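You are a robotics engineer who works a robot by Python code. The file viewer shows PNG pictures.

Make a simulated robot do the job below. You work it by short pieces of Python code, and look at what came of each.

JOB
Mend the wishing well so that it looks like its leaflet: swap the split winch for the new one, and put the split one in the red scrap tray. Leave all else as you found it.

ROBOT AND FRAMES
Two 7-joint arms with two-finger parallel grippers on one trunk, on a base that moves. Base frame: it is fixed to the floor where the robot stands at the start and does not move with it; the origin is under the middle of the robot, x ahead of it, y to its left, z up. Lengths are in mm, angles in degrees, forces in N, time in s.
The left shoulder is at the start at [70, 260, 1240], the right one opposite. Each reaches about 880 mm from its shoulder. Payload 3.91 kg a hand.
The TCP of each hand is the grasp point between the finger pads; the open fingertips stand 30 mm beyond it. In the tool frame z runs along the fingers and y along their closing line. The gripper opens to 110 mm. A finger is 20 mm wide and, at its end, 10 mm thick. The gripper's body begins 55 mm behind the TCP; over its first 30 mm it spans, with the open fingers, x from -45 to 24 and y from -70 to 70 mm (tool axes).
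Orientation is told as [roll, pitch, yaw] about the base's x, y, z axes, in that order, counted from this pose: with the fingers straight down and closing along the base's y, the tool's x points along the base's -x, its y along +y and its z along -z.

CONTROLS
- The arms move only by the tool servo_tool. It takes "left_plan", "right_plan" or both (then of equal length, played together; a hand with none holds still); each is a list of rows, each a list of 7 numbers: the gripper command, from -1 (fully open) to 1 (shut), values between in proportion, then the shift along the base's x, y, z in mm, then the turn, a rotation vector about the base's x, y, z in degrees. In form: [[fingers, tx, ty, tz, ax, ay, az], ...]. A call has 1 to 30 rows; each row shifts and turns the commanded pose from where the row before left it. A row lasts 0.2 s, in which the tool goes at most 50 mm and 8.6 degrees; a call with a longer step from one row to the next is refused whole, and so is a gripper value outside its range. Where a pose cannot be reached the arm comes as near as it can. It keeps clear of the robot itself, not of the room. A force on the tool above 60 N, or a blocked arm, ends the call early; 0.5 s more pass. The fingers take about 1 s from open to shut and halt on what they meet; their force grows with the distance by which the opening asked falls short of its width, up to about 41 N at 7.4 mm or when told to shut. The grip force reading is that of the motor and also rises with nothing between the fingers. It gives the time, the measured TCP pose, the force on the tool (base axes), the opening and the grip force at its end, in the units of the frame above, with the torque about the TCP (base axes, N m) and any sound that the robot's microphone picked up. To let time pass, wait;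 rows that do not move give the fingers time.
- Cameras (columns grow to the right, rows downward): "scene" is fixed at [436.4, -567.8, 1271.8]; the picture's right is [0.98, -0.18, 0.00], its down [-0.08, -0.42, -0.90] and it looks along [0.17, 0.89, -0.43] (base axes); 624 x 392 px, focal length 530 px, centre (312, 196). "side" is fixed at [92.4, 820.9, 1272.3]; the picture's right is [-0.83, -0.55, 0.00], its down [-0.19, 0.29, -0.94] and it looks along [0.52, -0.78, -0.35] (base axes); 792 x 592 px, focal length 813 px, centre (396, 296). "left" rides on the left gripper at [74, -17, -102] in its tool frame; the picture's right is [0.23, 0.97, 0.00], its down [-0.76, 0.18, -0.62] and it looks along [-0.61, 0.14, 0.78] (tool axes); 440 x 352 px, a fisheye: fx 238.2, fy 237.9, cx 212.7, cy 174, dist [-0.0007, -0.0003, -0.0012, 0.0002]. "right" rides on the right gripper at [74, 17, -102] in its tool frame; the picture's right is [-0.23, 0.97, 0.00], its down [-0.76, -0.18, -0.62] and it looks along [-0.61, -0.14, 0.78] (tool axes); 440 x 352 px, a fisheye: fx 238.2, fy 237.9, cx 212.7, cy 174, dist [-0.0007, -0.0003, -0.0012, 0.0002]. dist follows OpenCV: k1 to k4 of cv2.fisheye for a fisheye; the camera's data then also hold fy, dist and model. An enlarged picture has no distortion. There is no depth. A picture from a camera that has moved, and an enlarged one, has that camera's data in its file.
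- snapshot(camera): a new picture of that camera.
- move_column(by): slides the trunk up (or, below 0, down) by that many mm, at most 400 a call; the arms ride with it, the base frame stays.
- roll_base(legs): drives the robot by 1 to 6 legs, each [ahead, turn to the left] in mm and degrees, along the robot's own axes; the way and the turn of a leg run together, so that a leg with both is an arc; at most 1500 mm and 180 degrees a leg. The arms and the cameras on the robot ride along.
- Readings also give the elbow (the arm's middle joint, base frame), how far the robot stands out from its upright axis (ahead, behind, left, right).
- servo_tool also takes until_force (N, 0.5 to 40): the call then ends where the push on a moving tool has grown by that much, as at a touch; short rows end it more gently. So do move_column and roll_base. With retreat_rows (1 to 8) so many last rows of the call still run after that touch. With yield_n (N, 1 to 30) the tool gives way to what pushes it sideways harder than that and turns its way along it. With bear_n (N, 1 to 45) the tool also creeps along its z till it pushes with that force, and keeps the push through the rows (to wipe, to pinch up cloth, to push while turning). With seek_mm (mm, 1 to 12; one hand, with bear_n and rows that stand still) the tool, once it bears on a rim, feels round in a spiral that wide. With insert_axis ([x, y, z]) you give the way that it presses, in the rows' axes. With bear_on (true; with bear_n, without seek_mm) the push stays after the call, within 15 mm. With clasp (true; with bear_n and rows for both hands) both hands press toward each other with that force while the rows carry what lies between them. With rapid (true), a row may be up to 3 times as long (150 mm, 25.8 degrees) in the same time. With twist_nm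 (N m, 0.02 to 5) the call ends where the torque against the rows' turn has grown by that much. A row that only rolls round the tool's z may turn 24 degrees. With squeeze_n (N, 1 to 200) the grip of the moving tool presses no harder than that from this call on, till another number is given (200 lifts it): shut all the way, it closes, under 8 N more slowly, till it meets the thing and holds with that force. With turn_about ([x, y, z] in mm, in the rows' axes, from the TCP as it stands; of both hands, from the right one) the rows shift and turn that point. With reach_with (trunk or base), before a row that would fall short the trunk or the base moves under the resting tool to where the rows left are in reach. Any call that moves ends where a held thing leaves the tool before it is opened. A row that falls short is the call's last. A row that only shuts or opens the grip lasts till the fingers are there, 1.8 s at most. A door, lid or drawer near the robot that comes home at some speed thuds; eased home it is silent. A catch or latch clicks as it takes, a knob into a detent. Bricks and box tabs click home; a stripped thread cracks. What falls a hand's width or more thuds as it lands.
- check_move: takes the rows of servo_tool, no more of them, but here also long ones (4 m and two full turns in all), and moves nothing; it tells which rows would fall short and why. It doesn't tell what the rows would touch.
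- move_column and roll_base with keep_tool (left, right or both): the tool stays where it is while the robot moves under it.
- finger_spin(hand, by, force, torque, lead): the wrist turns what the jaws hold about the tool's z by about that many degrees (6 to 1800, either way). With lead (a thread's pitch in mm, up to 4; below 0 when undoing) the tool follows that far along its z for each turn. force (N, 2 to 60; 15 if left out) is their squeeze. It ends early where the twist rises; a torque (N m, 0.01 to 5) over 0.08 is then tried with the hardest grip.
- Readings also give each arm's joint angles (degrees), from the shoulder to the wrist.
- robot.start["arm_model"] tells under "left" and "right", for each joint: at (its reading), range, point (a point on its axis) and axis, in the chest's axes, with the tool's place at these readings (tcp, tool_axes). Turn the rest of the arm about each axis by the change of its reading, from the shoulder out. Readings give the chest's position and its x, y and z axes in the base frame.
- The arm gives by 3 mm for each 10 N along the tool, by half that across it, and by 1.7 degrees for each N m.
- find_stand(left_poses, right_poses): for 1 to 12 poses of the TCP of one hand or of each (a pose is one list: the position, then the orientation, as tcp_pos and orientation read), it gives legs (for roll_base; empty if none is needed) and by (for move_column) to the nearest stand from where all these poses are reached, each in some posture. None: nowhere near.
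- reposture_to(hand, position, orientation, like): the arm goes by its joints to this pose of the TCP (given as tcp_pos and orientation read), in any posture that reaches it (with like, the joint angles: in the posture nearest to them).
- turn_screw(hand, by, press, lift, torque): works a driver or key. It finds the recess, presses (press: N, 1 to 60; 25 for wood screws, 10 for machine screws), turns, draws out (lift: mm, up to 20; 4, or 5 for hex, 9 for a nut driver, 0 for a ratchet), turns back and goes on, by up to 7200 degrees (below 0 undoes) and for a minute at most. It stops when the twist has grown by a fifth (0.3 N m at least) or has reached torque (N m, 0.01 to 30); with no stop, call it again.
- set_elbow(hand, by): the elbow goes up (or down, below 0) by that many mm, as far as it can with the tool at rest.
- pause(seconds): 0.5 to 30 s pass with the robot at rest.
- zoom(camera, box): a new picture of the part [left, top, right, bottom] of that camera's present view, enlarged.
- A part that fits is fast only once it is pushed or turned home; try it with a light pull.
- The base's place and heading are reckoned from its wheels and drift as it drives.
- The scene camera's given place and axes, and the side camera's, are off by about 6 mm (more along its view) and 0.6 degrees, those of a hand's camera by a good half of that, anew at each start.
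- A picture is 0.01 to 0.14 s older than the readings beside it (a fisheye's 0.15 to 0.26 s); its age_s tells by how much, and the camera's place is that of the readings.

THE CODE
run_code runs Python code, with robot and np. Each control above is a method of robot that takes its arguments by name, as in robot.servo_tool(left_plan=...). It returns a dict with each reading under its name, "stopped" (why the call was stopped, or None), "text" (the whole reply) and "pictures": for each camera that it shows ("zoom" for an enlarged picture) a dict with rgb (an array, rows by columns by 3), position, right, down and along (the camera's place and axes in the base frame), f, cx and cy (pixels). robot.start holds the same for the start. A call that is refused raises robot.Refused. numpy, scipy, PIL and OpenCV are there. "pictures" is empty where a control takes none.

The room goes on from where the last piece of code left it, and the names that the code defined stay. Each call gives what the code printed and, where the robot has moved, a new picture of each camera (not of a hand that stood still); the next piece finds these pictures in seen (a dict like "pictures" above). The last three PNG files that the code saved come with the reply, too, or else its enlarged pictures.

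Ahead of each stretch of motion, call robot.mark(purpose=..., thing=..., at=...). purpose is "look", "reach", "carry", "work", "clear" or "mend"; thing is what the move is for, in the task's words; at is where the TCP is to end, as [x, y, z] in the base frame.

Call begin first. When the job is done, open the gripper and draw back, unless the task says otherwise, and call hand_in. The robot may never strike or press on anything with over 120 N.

Request:
begin()

```text
The code runs in /workdir/runs/start0.
time: 0.0
left_tcp_pos: [458.3, 462.5, 1093.3]
left_orientation: [0.0, 0.0, 0.0]
left_wrist_force: [-0.6, 0.1, -0.3]
left_wrist_torque: [-0.02, -0.02, 0.02]
left_gripper_width: 110.0
left_grip_force: 0.0
left_joint angles: [-32.6, 133.4, 19.8, 109.8, -57.8, 26.3, 137.5]
left_elbow: [240.2, 529.6, 1452.0]
right_tcp_pos: [313.4, -47.9, 1152.8]
right_orientation: [0.0, 0.0, -0.1]
right_wrist_force: [-0.4, -0.5, -0.5]
right_wrist_torque: [0.0, -0.01, 0.01]
right_gripper_width: 110.0
right_grip_force: 0.1
right_joint angles: [121.8, 7.7, -81.8, 132.8, -75.5, 30.8, -138.4]
right_elbow: [387.2, -282.3, 1441.9]
trunk travel left (down, up): [-750.0, 190.0]
robot x, y, heading: [-0.5, -1.4, -0.2]
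stands out: [512.0, 284.0, 611.0, 355.0]
chest position: [-1.0, 1.2, 1240.4]
chest axes: [[1.0, 0.0, -0.0001], [0.0, 1.0, -0.0002], [0.0001, 0.0002, 1.0]]
at 0 s; pictures: scene, right, left, side
```

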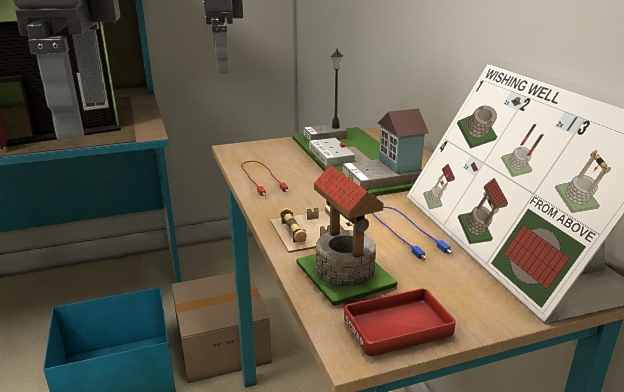

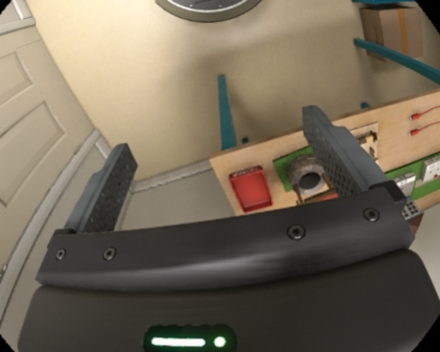

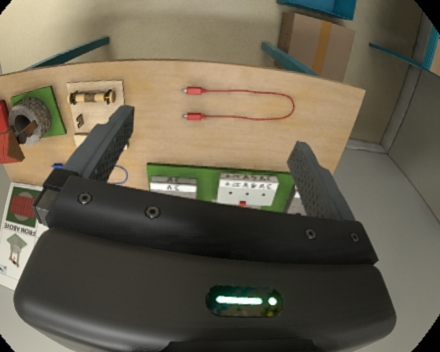

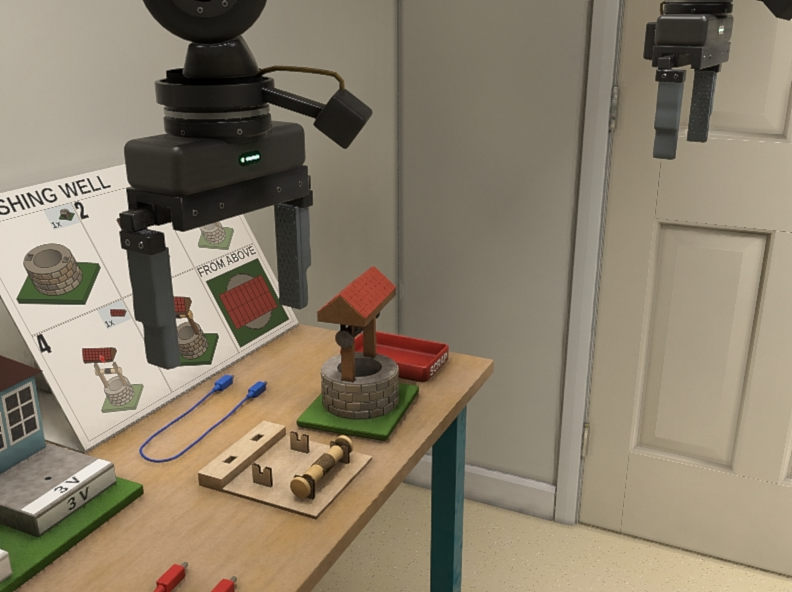

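```python
from PIL import Image
import os
def sv(p,name,scale=1):
    im=Image.fromarray(p['rgb'])
    if scale!=1: im=im.resize((int(im.width*scale),int(im.height*scale)),Image.LANCZOS)
    im.save(name)
z1=robot.zoom(camera='scene',box=[400,55,624,325])['pictures']['zoom']
z2=robot.zoom(camera='scene',box=[265,155,425,315])['pictures']['zoom']
z3=robot.zoom(camera='side',box=[280,255,460,445])['pictures']['zoom']
for z in (z1,z2,z3): print({k:(v if k!='rgb' else v.shape) for k,v in z.items()})
sv(z1,'a.png');sv(z2,'b.png');sv(z3,'c.png')
print(robot.start.keys())
```

```text
{'position': array([ 436.4, -567.8, 1271.8]), 'right': array([ 0.9829, -0.184 ,  0.    ]), 'down': array([-0.0792, -0.4232, -0.9026]), 'along': array([ 0.1661,  0.8872, -0.4305]), 'f': 769.2, 'cx': 171.0, 'cy': 204.7, 'age_s': 0.098, 'rgb': (392, 624, 3)}
{'position': array([ 436.4, -567.8, 1271.8]), 'right': array([ 0.9829, -0.184 ,  0.    ]), 'down': array([-0.0792, -0.4232, -0.9026]), 'along': array([ 0.1661,  0.8872, -0.4305]), 'f': 1298.0, 'cx': 231.2, 'cy': 100.5, 'age_s': 0.098, 'rgb': (392, 624, 3)}
{'position': array([  92.4,  820.9, 1272.3]), 'right': array([-0.8334, -0.5527,  0.    ]), 'down': array([-0.1911,  0.2881, -0.9384]), 'along': array([ 0.5187, -0.782 , -0.3457]), 'f': 2533.9, 'cx': 477.0, 'cy': 127.7, 'age_s': 0.081, 'rgb': (592, 792, 3)}
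dict_keys(['stopped', 'text', 'time', 'left_tcp_pos', 'left_orientation', 'left_wrist_force', 'left_wrist_torque', 'left_gripper_width', 'left_grip_force', 'left_joint angles', 'left_elbow', 'right_tcp_pos', 'right_orientation', 'right_wrist_force', 'right_wrist_torque', 'right_gripper_width', 'right_grip_force', 'right_joint angles', 'right_elbow', 'trunk travel left (down, up)', 'robot x, y, heading', 'stands out', 'chest position', 'chest axes', 'pictures', 'arm_model'])
at 0 s; pictures: a.png, b.png, c.png
```

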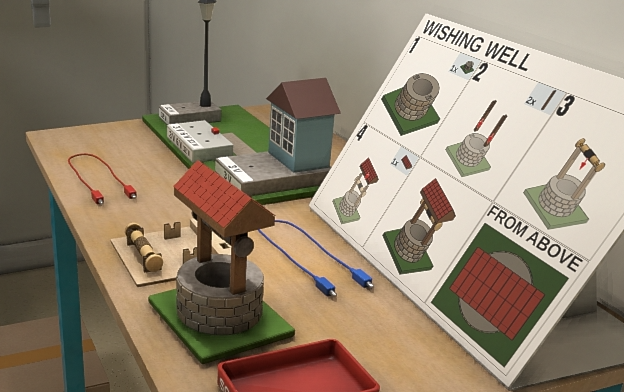

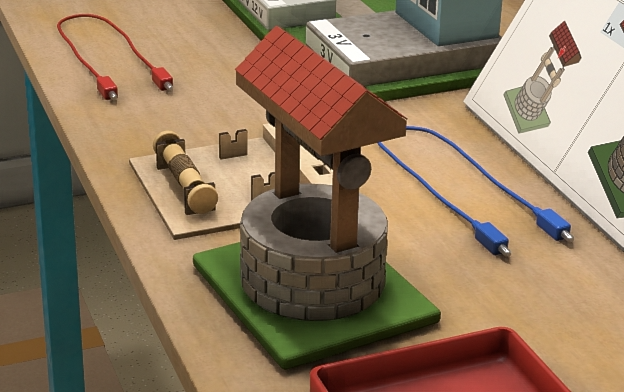

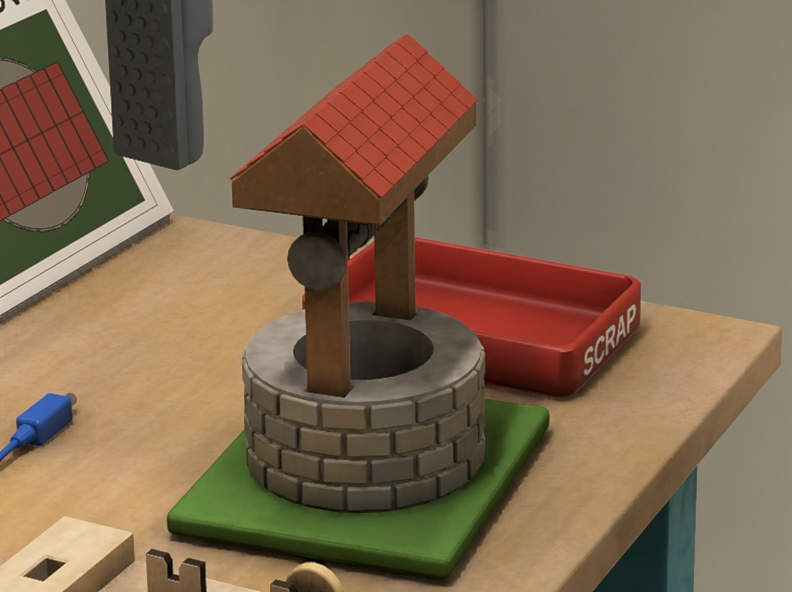

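```python
def Z(cam,box,name=None,scale=1):
    z=robot.zoom(camera=cam,box=box)['pictures']['zoom']
    if name: sv(z,name,scale)
    return z
za=Z('scene',[520,85,624,215],'a.png',1.5)
zb=Z('scene',[415,135,520,245],'b.png',1.5)
zc=Z('scene',[455,70,560,180],'c.png',1.5)
```

```text
at 0 s; pictures: a.png, b.png, c.png
```

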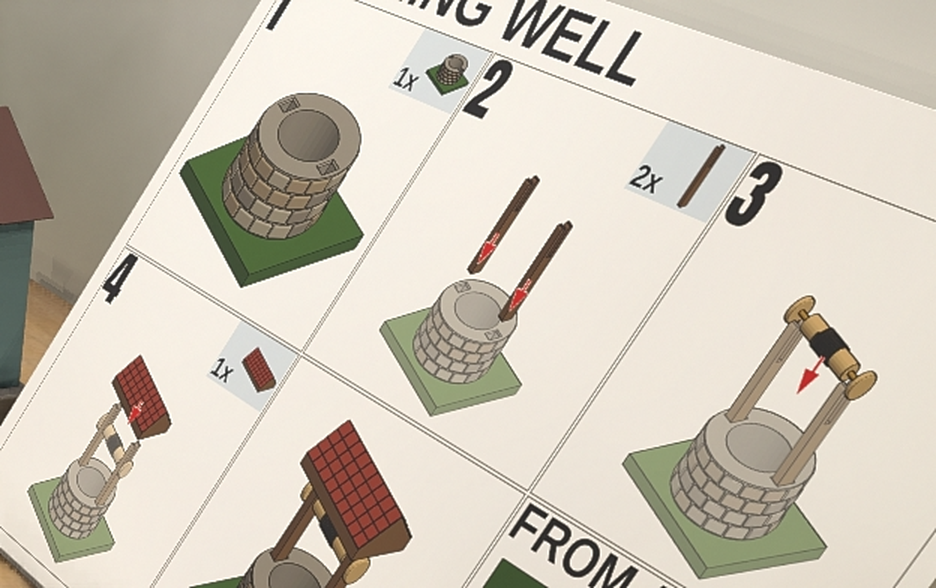

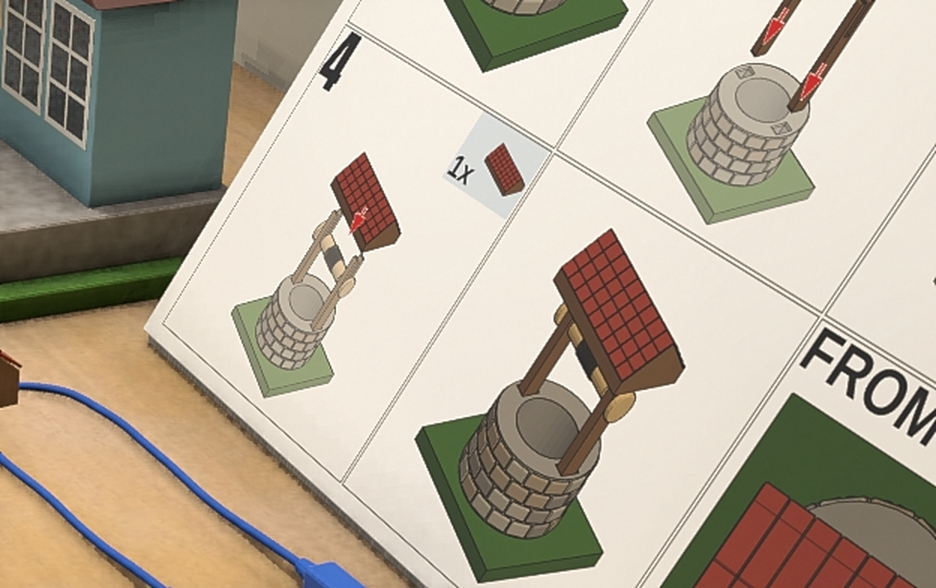

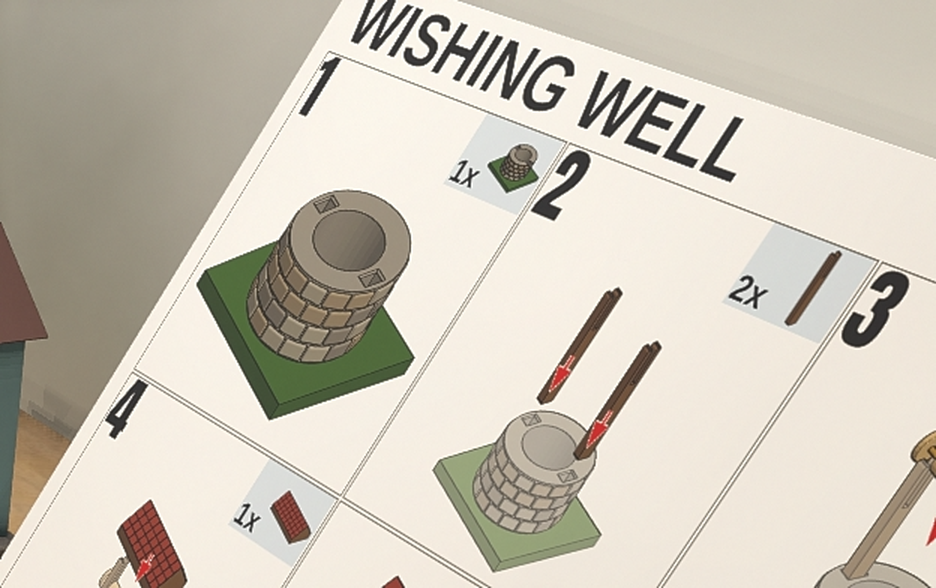

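```python
zd=Z('side',[190,410,380,525],'a.png',1.5)
ze=Z('scene',[265,195,369,260],'b.png',1.5)
zf=Z('left',[0,60,140,170],'c.png',2)
```

```text
at 0 s; pictures: a.png, b.png, c.png
```

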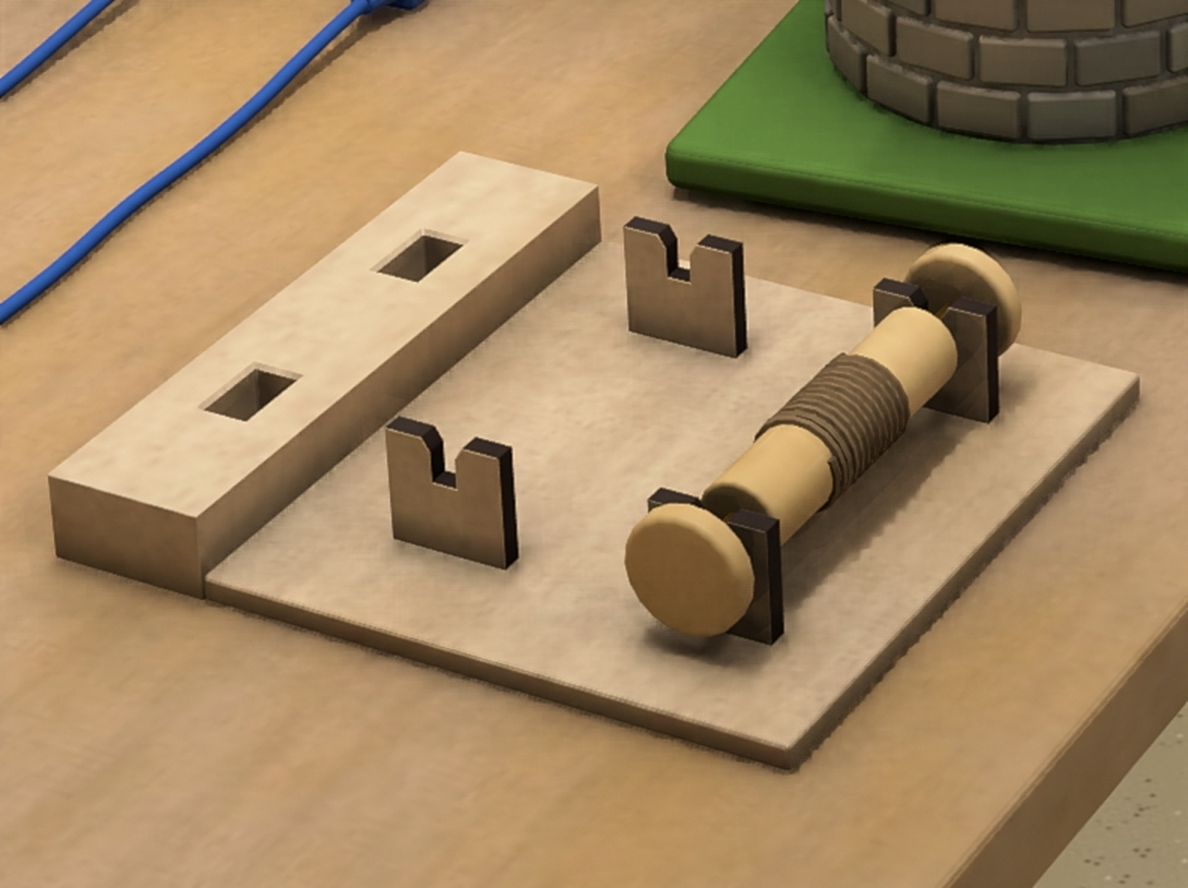

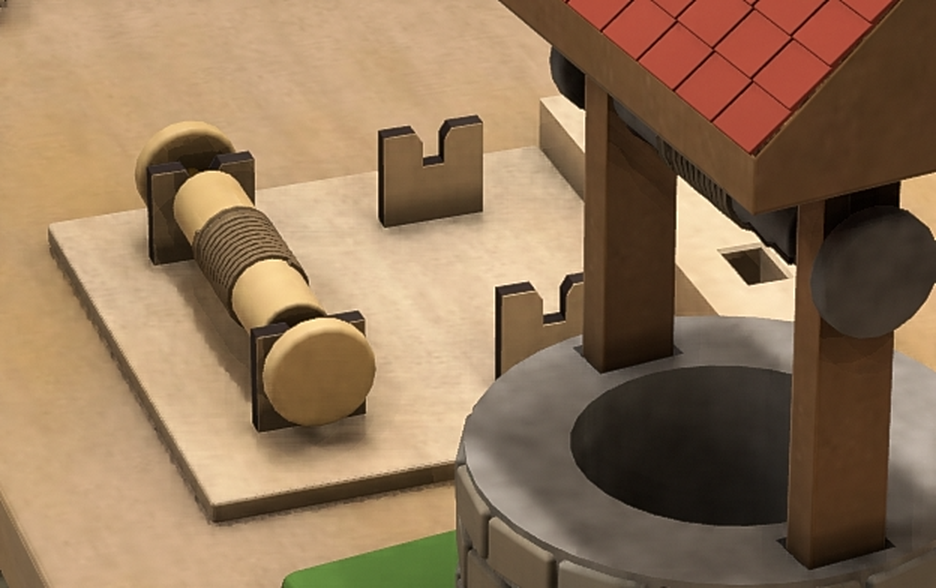

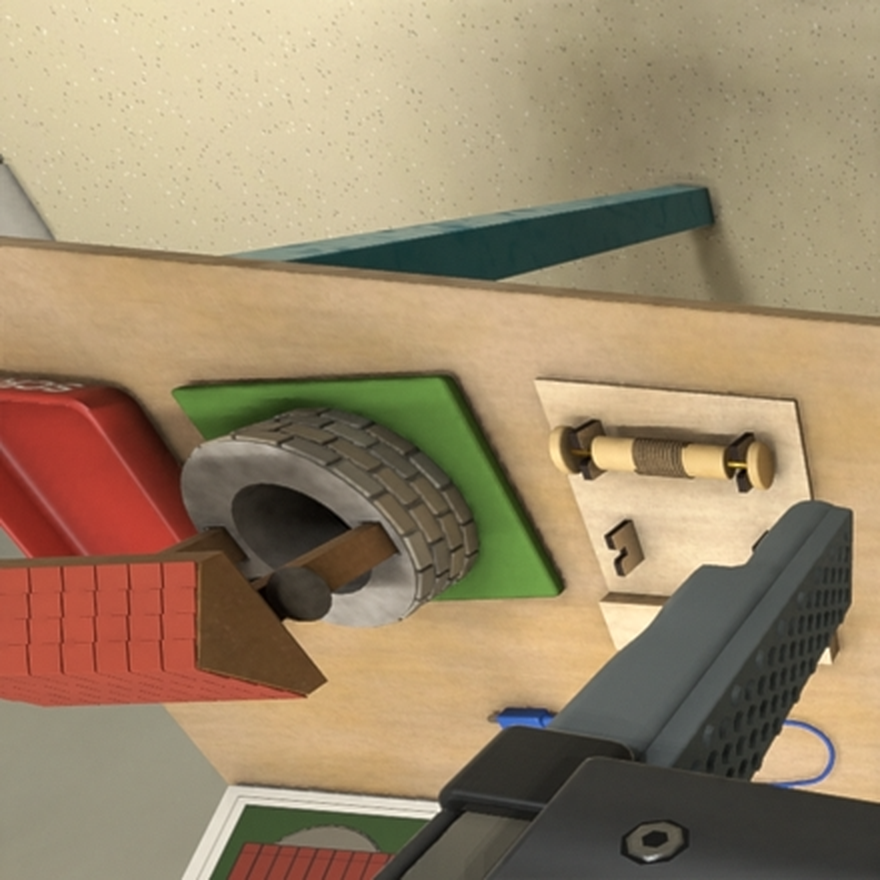

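```python
s1=Z('side',[300,258,432,357],'a.png',1.5)
s2=Z('scene',[300,160,404,240],'b.png',2)
s3=Z('side',[290,340,432,446],'c.png',1.5)
for z in (s1,s2,s3): print({k:(v if k!='rgb' else v.shape) for k,v in z.items()})
```

```text
{'position': array([  92.4,  820.9, 1272.3]), 'right': array([-0.8334, -0.5527,  0.    ]), 'down': array([-0.1911,  0.2881, -0.9384]), 'along': array([ 0.5187, -0.782 , -0.3457]), 'f': 4863.1, 'cx': 575.4, 'cy': 227.2, 'age_s': 0.081, 'rgb': (592, 792, 3)}
{'position': array([ 436.4, -567.8, 1271.8]), 'right': array([ 0.9829, -0.184 ,  0.    ]), 'down': array([-0.0792, -0.4232, -0.9026]), 'along': array([ 0.1661,  0.8872, -0.4305]), 'f': 2595.9, 'cx': 116.0, 'cy': 176.4, 'age_s': 0.098, 'rgb': (392, 624, 3)}
{'position': array([  92.4,  820.9, 1272.3]), 'right': array([-0.8334, -0.5527,  0.    ]), 'down': array([-0.1911,  0.2881, -0.9384]), 'along': array([ 0.5187, -0.782 , -0.3457]), 'f': 4535.9, 'cx': 591.2, 'cy': -245.0, 'age_s': 0.081, 'rgb': (592, 792, 3)}
at 0 s; pictures: a.png, b.png, c.png
```

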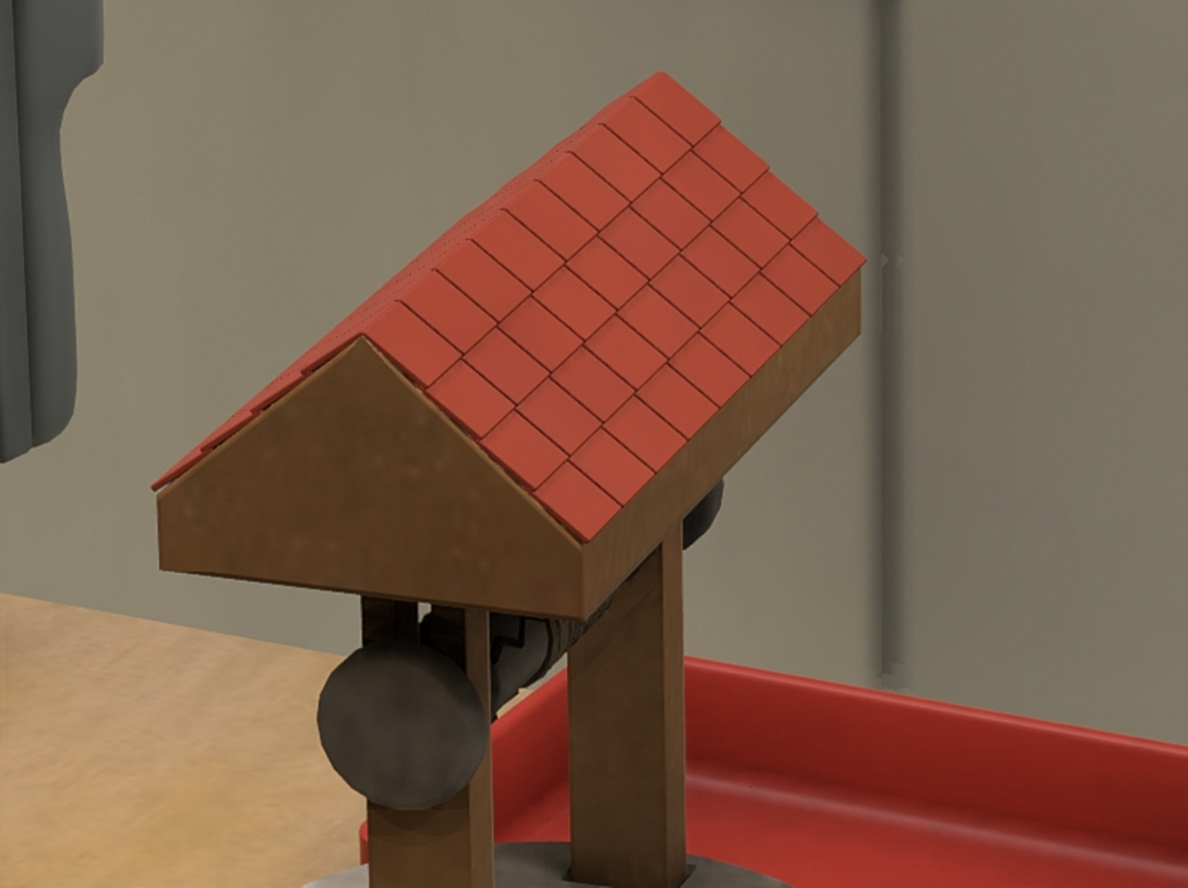

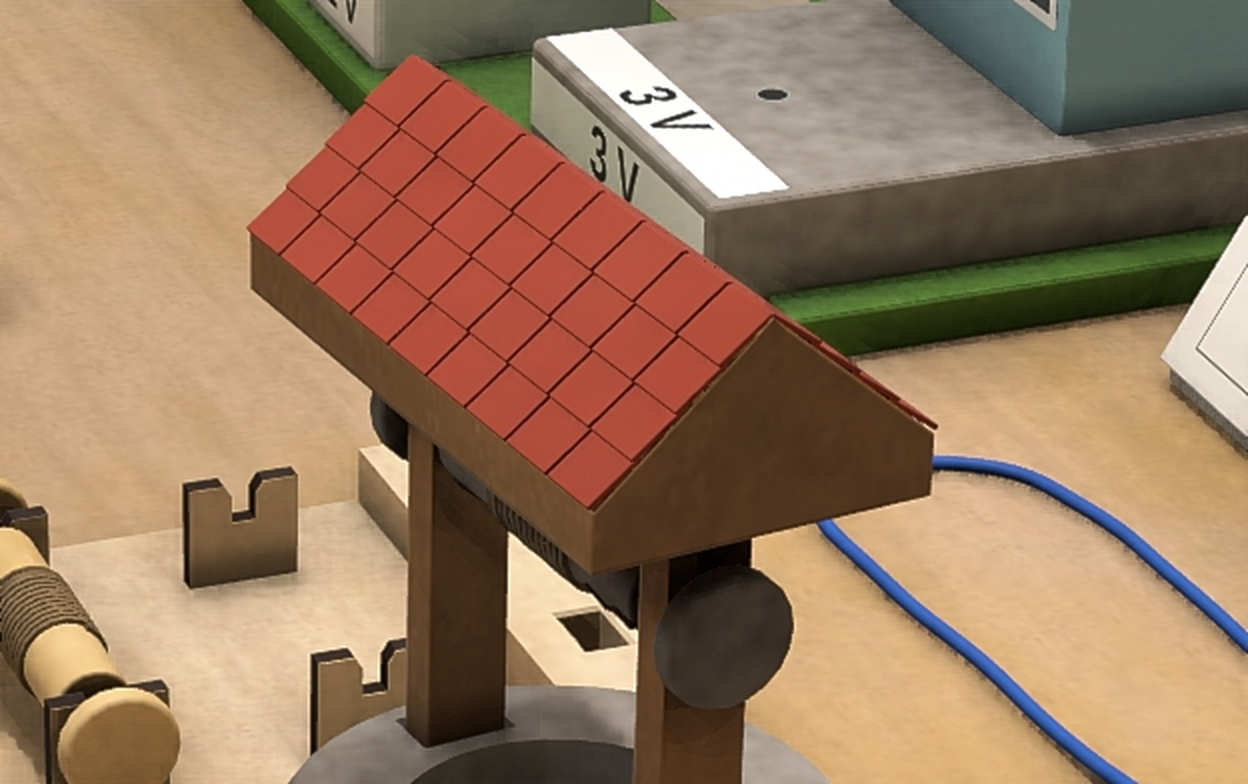

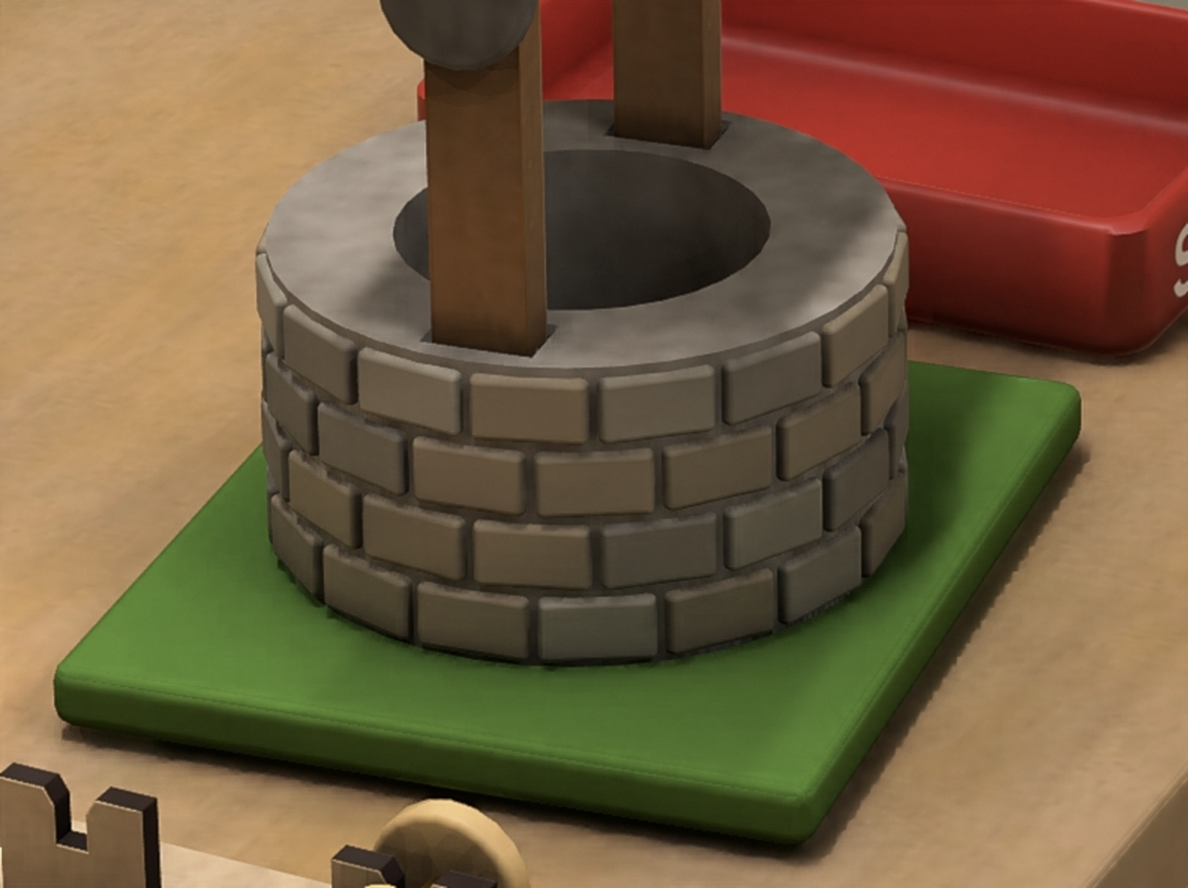

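```python
np.set_printoptions(precision=1,suppress=True,linewidth=150)
def ray(p,x,y,s=1):
    u=x/s; v=y/s
    d=np.array(p['along'])+np.array(p['right'])*(u-p['cx'])/p['f']+np.array(p['down'])*(v-p['cy'])/p['f']
    return np.array(p['position'],float), d/np.linalg.norm(d)
def tri(*rs):
    A=np.zeros((3,3));b=np.zeros(3)
    for o,d in rs:
        M=np.eye(3)-np.outer(d,d);A+=M;b+=M@o
    X=np.linalg.solve(A,b)
    return X,[round(float(np.linalg.norm(np.cross(X-o,d))),1) for o,d in rs]
def onz(r,z):
    o,d=r; return o+d*(z-o[2])/d[2]
def proj(p,X,s=1):
    d=np.array(X)-p['position']; a=d@p['along']
    return np.array([(d@p['right']/a*p['f']+p['cx'])*s,(d@p['down']/a*p['f']+p['cy'])*s])
pts={
'ridge+y':(ray(s1,362,334,1.5),ray(s2,414,55,2)),
'ridge-y':(ray(s1,663,71,1.5),ray(s2,774,315,2)),
'eave-x+y':(ray(s1,588,541,1.5),ray(s2,247,229,2)),
'eave-x-y':(ray(s1,867,260,1.5),ray(s2,591,507,2)),
'bot-x+y':(ray(s1,583,619,1.5),ray(s2,251,288,2)),
'bot-x-y':(ray(s1,860,332,1.5),ray(s2,592,574,2)),
'post+y foot -x-y':(ray(s3,548,335,1.5),ray(s2,426,746,2)),
'post-y foot -x+y':(ray(s3,707,149,1.5),ray(ze,788,548,1.5)),
'board -x+y':(ray(zd,790,750,1.5),ray(ze,48,226,1.5)),
'board -x-y':(ray(zd,1139,376,1.5),ray(ze,212,505,1.5)),
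'fork+y top -x-y':(ray(zd,513,444,1.5),ray(ze,382,137,1.5)),
'green -x+y':(ray(s3,812,803,1.5),ray(z2,194,256,1)),
'green -x-y':(ray(s3,1078,388,1.5),ray(z2,282,358,1)),
}
for k,v in pts.items(): print(k,*tri(*v))
```

```text
ridge+y [602.1 162.  966.8] [0.4, 0.4]
ridge-y [630.2  58.5 967.2] [0.2, 0.2]
eave-x+y [574.3 154.  943.1] [0.6, 0.6]
eave-x-y [602.7  50.7 943.6] [0.1, 0.1]
bot-x+y [575.  154.3 932.8] [0.6, 0.6]
bot-x-y [603.4  51.1 933. ] [0.2, 0.2]
post+y foot -x-y [600.6 139.3 856. ] [0.1, 0.1]
post-y foot -x+y [617.8  76.7 856.1] [0.1, 0.1]
board -x+y [521.6 312.  802.2] [0.4, 0.4]
board -x-y [538.9 194.3 802.8] [0.2, 0.2]
fork+y top -x-y [590.1 296.6 824.6] [0.6, 0.6]
green -x+y [546.3 155.9 808.3] [0.7, 0.7]
green -x-y [579.3  34.8 810.3] [0.1, 0.1]
at 0 s; pictures: none, as the robot has not moved
```

```python
f1=Z('side',[120,190,330,375],'a.png',1.5)
f2=Z('side',[620,65,752,165],'b.png',1)
f3=Z('scene',[170,10,274,80],'c.png',1.5)
f4=Z('scene',[20,50,170,145],'d.png',1.5)
import json
print(robot.start['arm_model'])
```

```text
{'left': {'at': [-32.56, 133.38, 19.78, 109.76, -57.81, 26.33, 137.51], 'range': [[-66.0, 170.0], [-23.0, 147.0], [-147.0, 147.0], [2.0, 144.0], [-84.0, 84.0], [-115.0, 115.0], [-172.0, 172.0]], 'point': [[69.8, 187.6, 0.1], [69.8, 259.9, 0.1], [111.8, 342.4, 65.9], [238.4, 527.7, 209.9], [432.0, 438.7, 113.0], [457.4, 462.0, 43.5], [457.4, 462.0, -11.5]], 'axis': [[0.0, -1.0, -0.0002], [0.8429, 0.0001, -0.5381], [-0.3696, -0.7268, -0.579], [-0.0828, 0.6464, -0.7585], [-0.6607, -0.6054, -0.4438], [-0.6755, 0.7373, -0.0001], [-0.0003, -0.0001, 1.0]], 'slides': [False, False, False, False, False, False, False], 'tcp': [457.4, 462.0, -146.5], 'tool_axes': [[-1.0, 0.0, -0.0003], [0.0, 1.0, 0.0001], [0.0003, 0.0001, -1.0]]}, 'right':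 {'at': [121.79, 7.65, -81.81, 132.82, -75.51, 30.8, -138.43], 'range': [[-66.0, 170.0], [-23.0, 147.0], [-147.0, 147.0], [2.0, 144.0], [-84.0, 84.0], [-115.0, 115.0], [-172.0, 172.0]], 'point': [[69.8, -188.0, 0.0], [69.8, -260.4, 0.0], [165.4, -275.5, 59.3], [389.7, -280.4, 203.6], [283.1, -74.7, 169.5], [312.8, -48.4, 103.0], [312.9, -48.4, 48.0]], 'axis': [[0.0, -1.0, -0.0002], [0.527, 0.0002, -0.8499], [0.8423, -0.1332, 0.5222], [-0.5377, -0.1413, 0.8312], [0.643, 0.569, 0.5127], [-0.6626, 0.749, -0.0002], [0.0007, 0.0004, -1.0]], 'slides': [False, False, False, False, False, False, False], 'tcp': [313.0, -48.3, -87.0], 'tool_axes': [[-1.0, 0.0012, -0.0007], [0.0012, 1.0, 0.0004], [0.0007, 0.0004, -1.0]]}}
at 0 s; pictures: b.png, c.png, d.png
```

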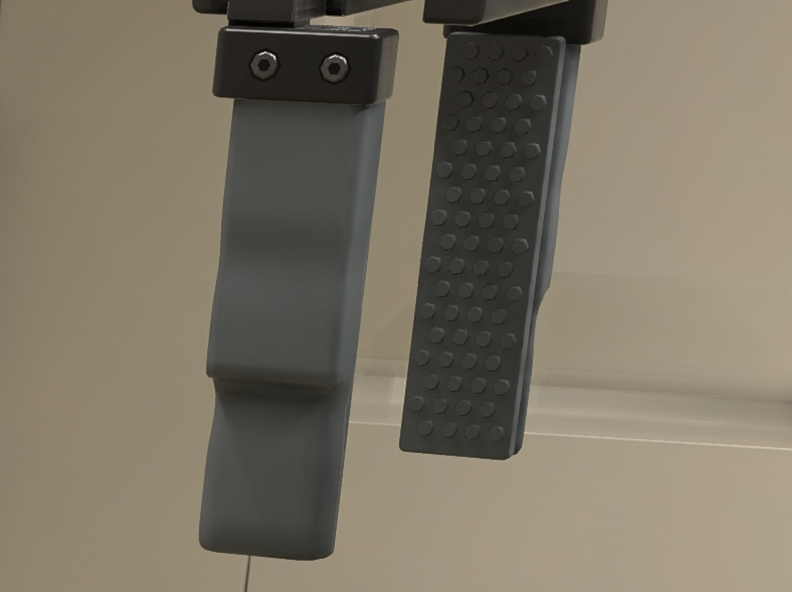

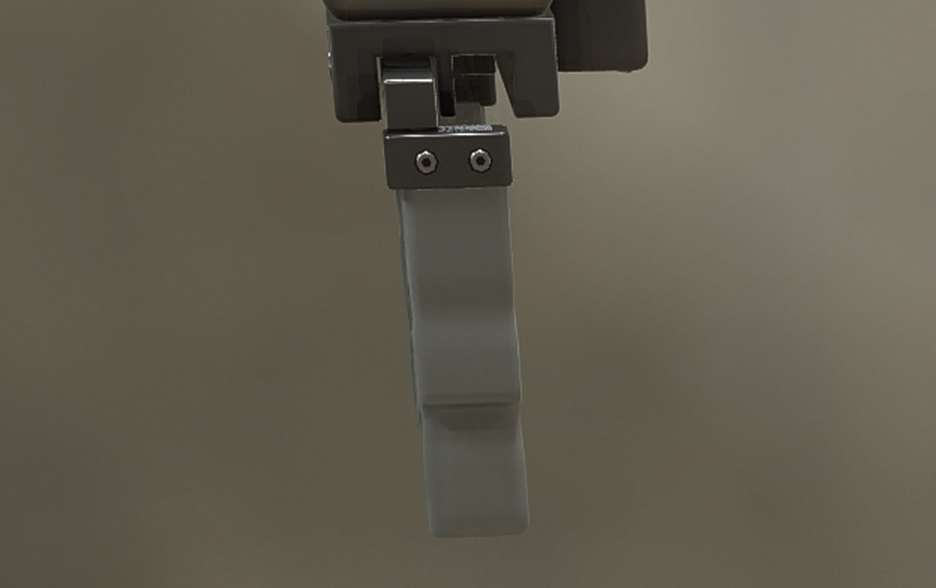

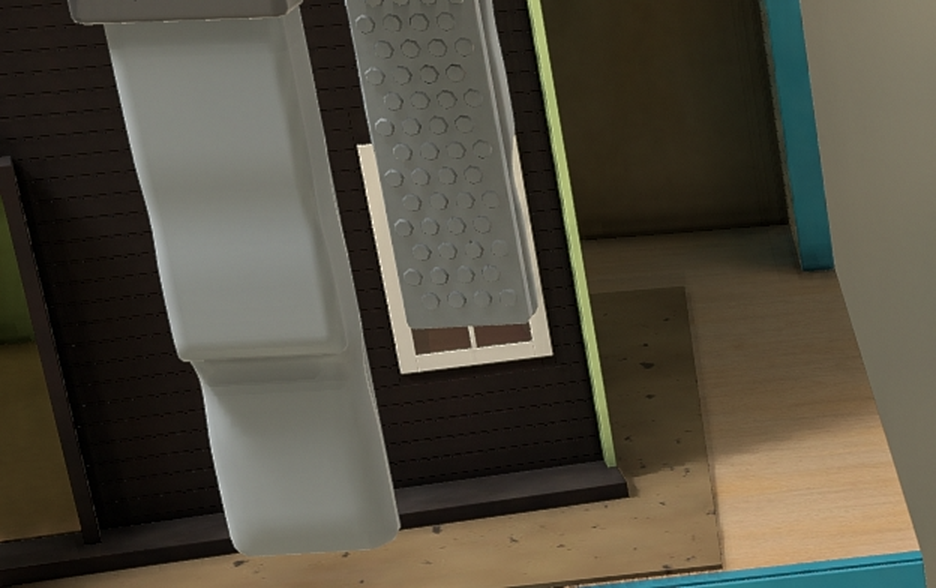

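View /workdir/runs/start0/a.png

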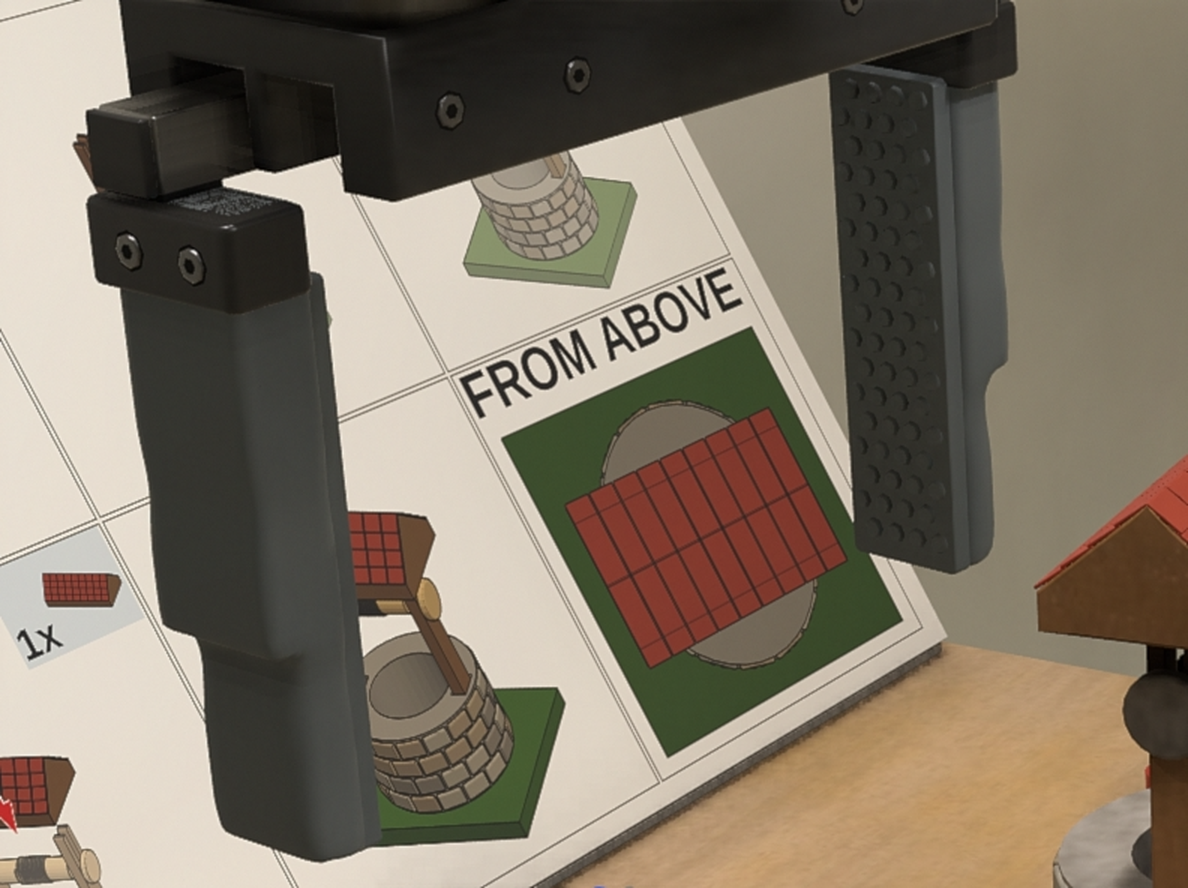

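```python
L=np.array(robot.start['left_tcp_pos']);R=np.array(robot.start['right_tcp_pos'])
print('side, left hand -y finger inner tip corners',proj(f1,L+[10,-55,-30],1.5),proj(f1,L+[-10,-55,-30],1.5),'obs (856,549),(955,574)')
print('side, right hand -y finger inner',proj(f2,R+[10,-55,-30]),proj(f2,R+[-10,-55,-30]),'obs (399,451),(510,460)')
print('scene, right hand +y finger inner',proj(f4,R+[-10,55,-30],1.5),proj(f4,R+[10,55,-30],1.5),'obs (408,329),(528,324)')
print('scene, left hand -y finger outer',proj(f3,L+[-10,-65,-30],1.5),proj(f3,L+[10,-65,-30],1.5),'obs (430,538),(530,534)')
# winch discs
print('new +y disc outer face (side)/(scene)')
print(tri(ray(zd,686,571,1.5),ray(ze,184,163,1.5)))
print(tri(ray(zd,958,300,1.5),ray(ze,320,375,1.5)))
print('old')
print(tri(ray(s1,402,729,1.5),ray(s2,412,413,2)))
for k in ('left','right'):
    p=robot.start['pictures'][k]; print({kk:(v if kk!='rgb' else v.shape) for kk,v in p.items()})
g1=Z('right',[215,115,390,235],'a.png',2)
g2=Z('left',[0,75,75,150],'b.png',2)
g3=Z('left',[60,72,135,147],'c.png',2)
```

```text
side, left hand -y finger inner tip corners [854.3 543.1] [956.4 569.4] obs (856,549),(955,574)
side, right hand -y finger inner [392.3 451.9] [503.2 462. ] obs (399,451),(510,460)
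scene, right hand +y finger inner [406.5 319.9] [530.9 314.1] obs (408,329),(528,324)
scene, left hand -y finger outer [445.3 523.9] [539.9 520.1] obs (430,538),(530,534)
new +y disc outer face (side)/(scene)
(array([549.3, 302.7, 819.1]), [0.3, 0.3])
(array([563.3, 212.7, 818.5]), [0.9, 0.9])
old
(array([602.1, 153.8, 910.3]), [2.3, 2.3])
{'position': array([ 383.6,  444.8, 1195.1]), 'right': array([-0.2,  1. ,  0. ]), 'down': array([0.8, 0.2, 0.6]), 'along': array([ 0.6,  0.1, -0.8]), 'f': 238.2, 'cx': 212.7, 'cy': 174.0, 'fy': 237.9, 'dist': array([-0., -0., -0.,  0.]), 'model': 'fisheye', 'age_s': 0.237, 'rgb': (352, 440, 3)}
{'position': array([ 239.2,  -30.2, 1254.6]), 'right': array([ 0.2,  1. , -0. ]), 'down': array([ 0.8, -0.2,  0.6]), 'along': array([ 0.6, -0.1, -0.8]), 'f': 238.2, 'cx': 212.7, 'cy': 174.0, 'fy': 237.9, 'dist': array([-0., -0., -0.,  0.]), 'model': 'fisheye', 'age_s': 0.168, 'rgb': (352, 440, 3)}
at 0 s; pictures: a.png, b.png, c.png
```

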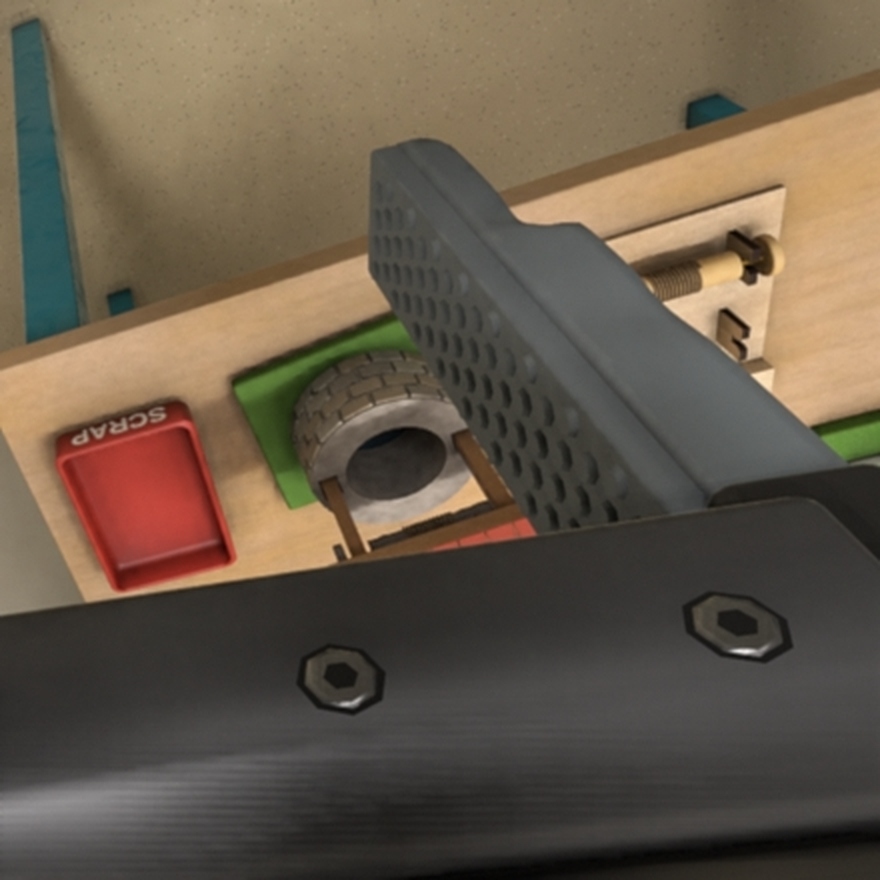

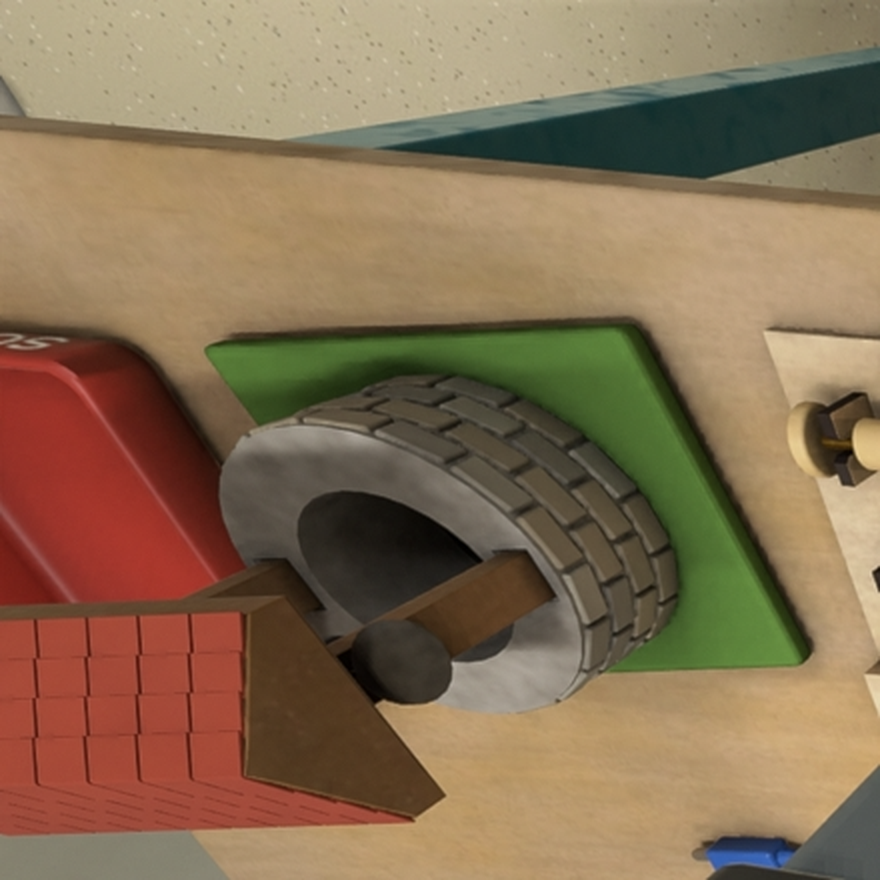

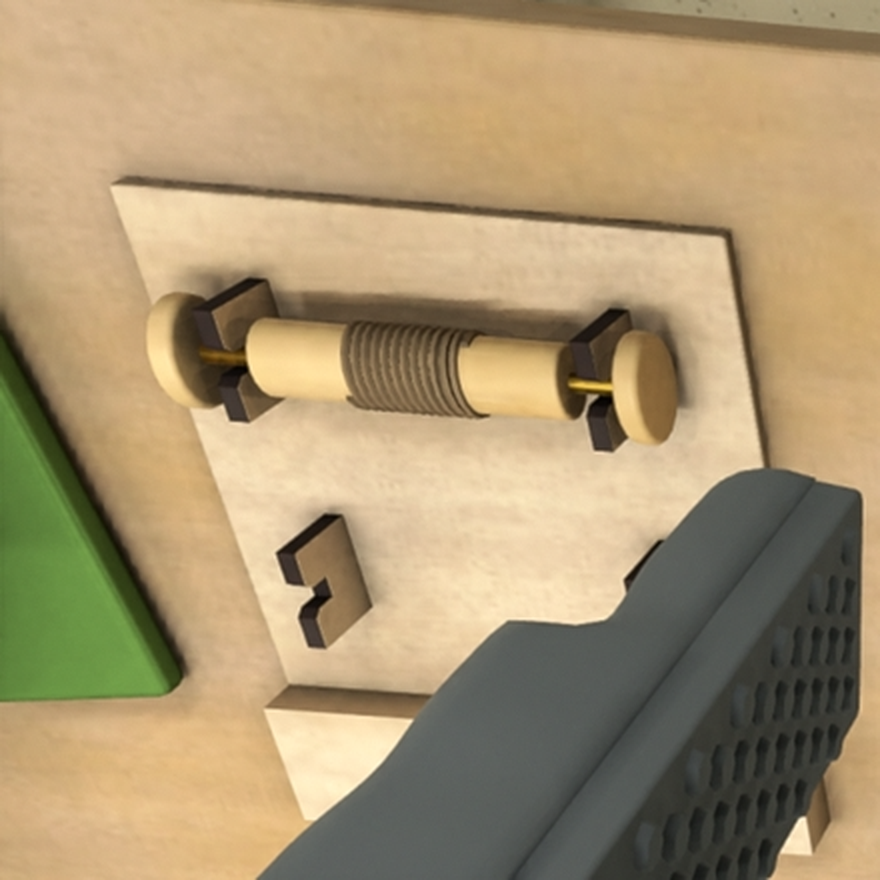

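```python
t1=Z('scene',[330,275,480,369],'a.png',1.5)
t2=Z('side',[350,310,510,430],'b.png',1.5)
sc=robot.start['pictures']['scene']; sd=robot.start['pictures']['side']
for px in [(334,386),(211,146),(623,308)]: print('table',onz(ray(sc,*px),798))
for px in [(494,361),(290,588)]: print('table',onz(ray(sd,*px),798))
yw=-74.8
print(robot.find_stand(left_poses=[[611,110,930,0,0,yw],[611,110,1010,0,0,yw],[556,257,835,0,0,-81],[650,-35,835,0,0,yw]],
   right_poses=[[616,110,945,0,0,yw],[616,110,1030,0,0,yw]])['text'])
print(robot.check_move(right_plan=[[0,303,158,-130,0,0,-74.8],[0,0,0,-77,0,0,0]])['text'])
print(robot.check_move(left_plan=[[0,158,-352,-70,0,0,-74.8],[0,0,0,-93,0,0,0],[0,0,0,90,0,0,0],[0,30,-145,0,0,0,0],[0,0,0,-180,0,0,0]])['text'])
```

```text
table [ 548.5 -110.6  798. ]
table [417.5 752.4 798. ]
table [990.3 -41.8 798. ]
table [ 546.8 -109.9  798. ]
table [480.6 399.5 798. ]
legs: [[150.0, 0.0]]
by: 0.0
right hand would fall short: row 1, 2 (row 1: joint 2 at its end (1 is at the shoulder); short by 49.0 mm and 10.0 degrees; no clear posture reaches the last pose from here; it does with the base 100.0 mm ahead and 0.0 to the left; it does with the tool turned by [13.0, -7.0, 0.0] degrees about the base axes; with reach_with the robot looks for a place from which the rows are in reach)
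left hand would fall short: row 1, 2, 3, 4, 5 (row 1: joint 1, 2 at its end (1 is at the shoulder); short by 180.0 mm and 34.0 degrees; another posture of the arm reaches the last pose; with reach_with the robot looks for a place from which the rows are in reach)
at 0 s; pictures: scene, side, a.png, b.png
```

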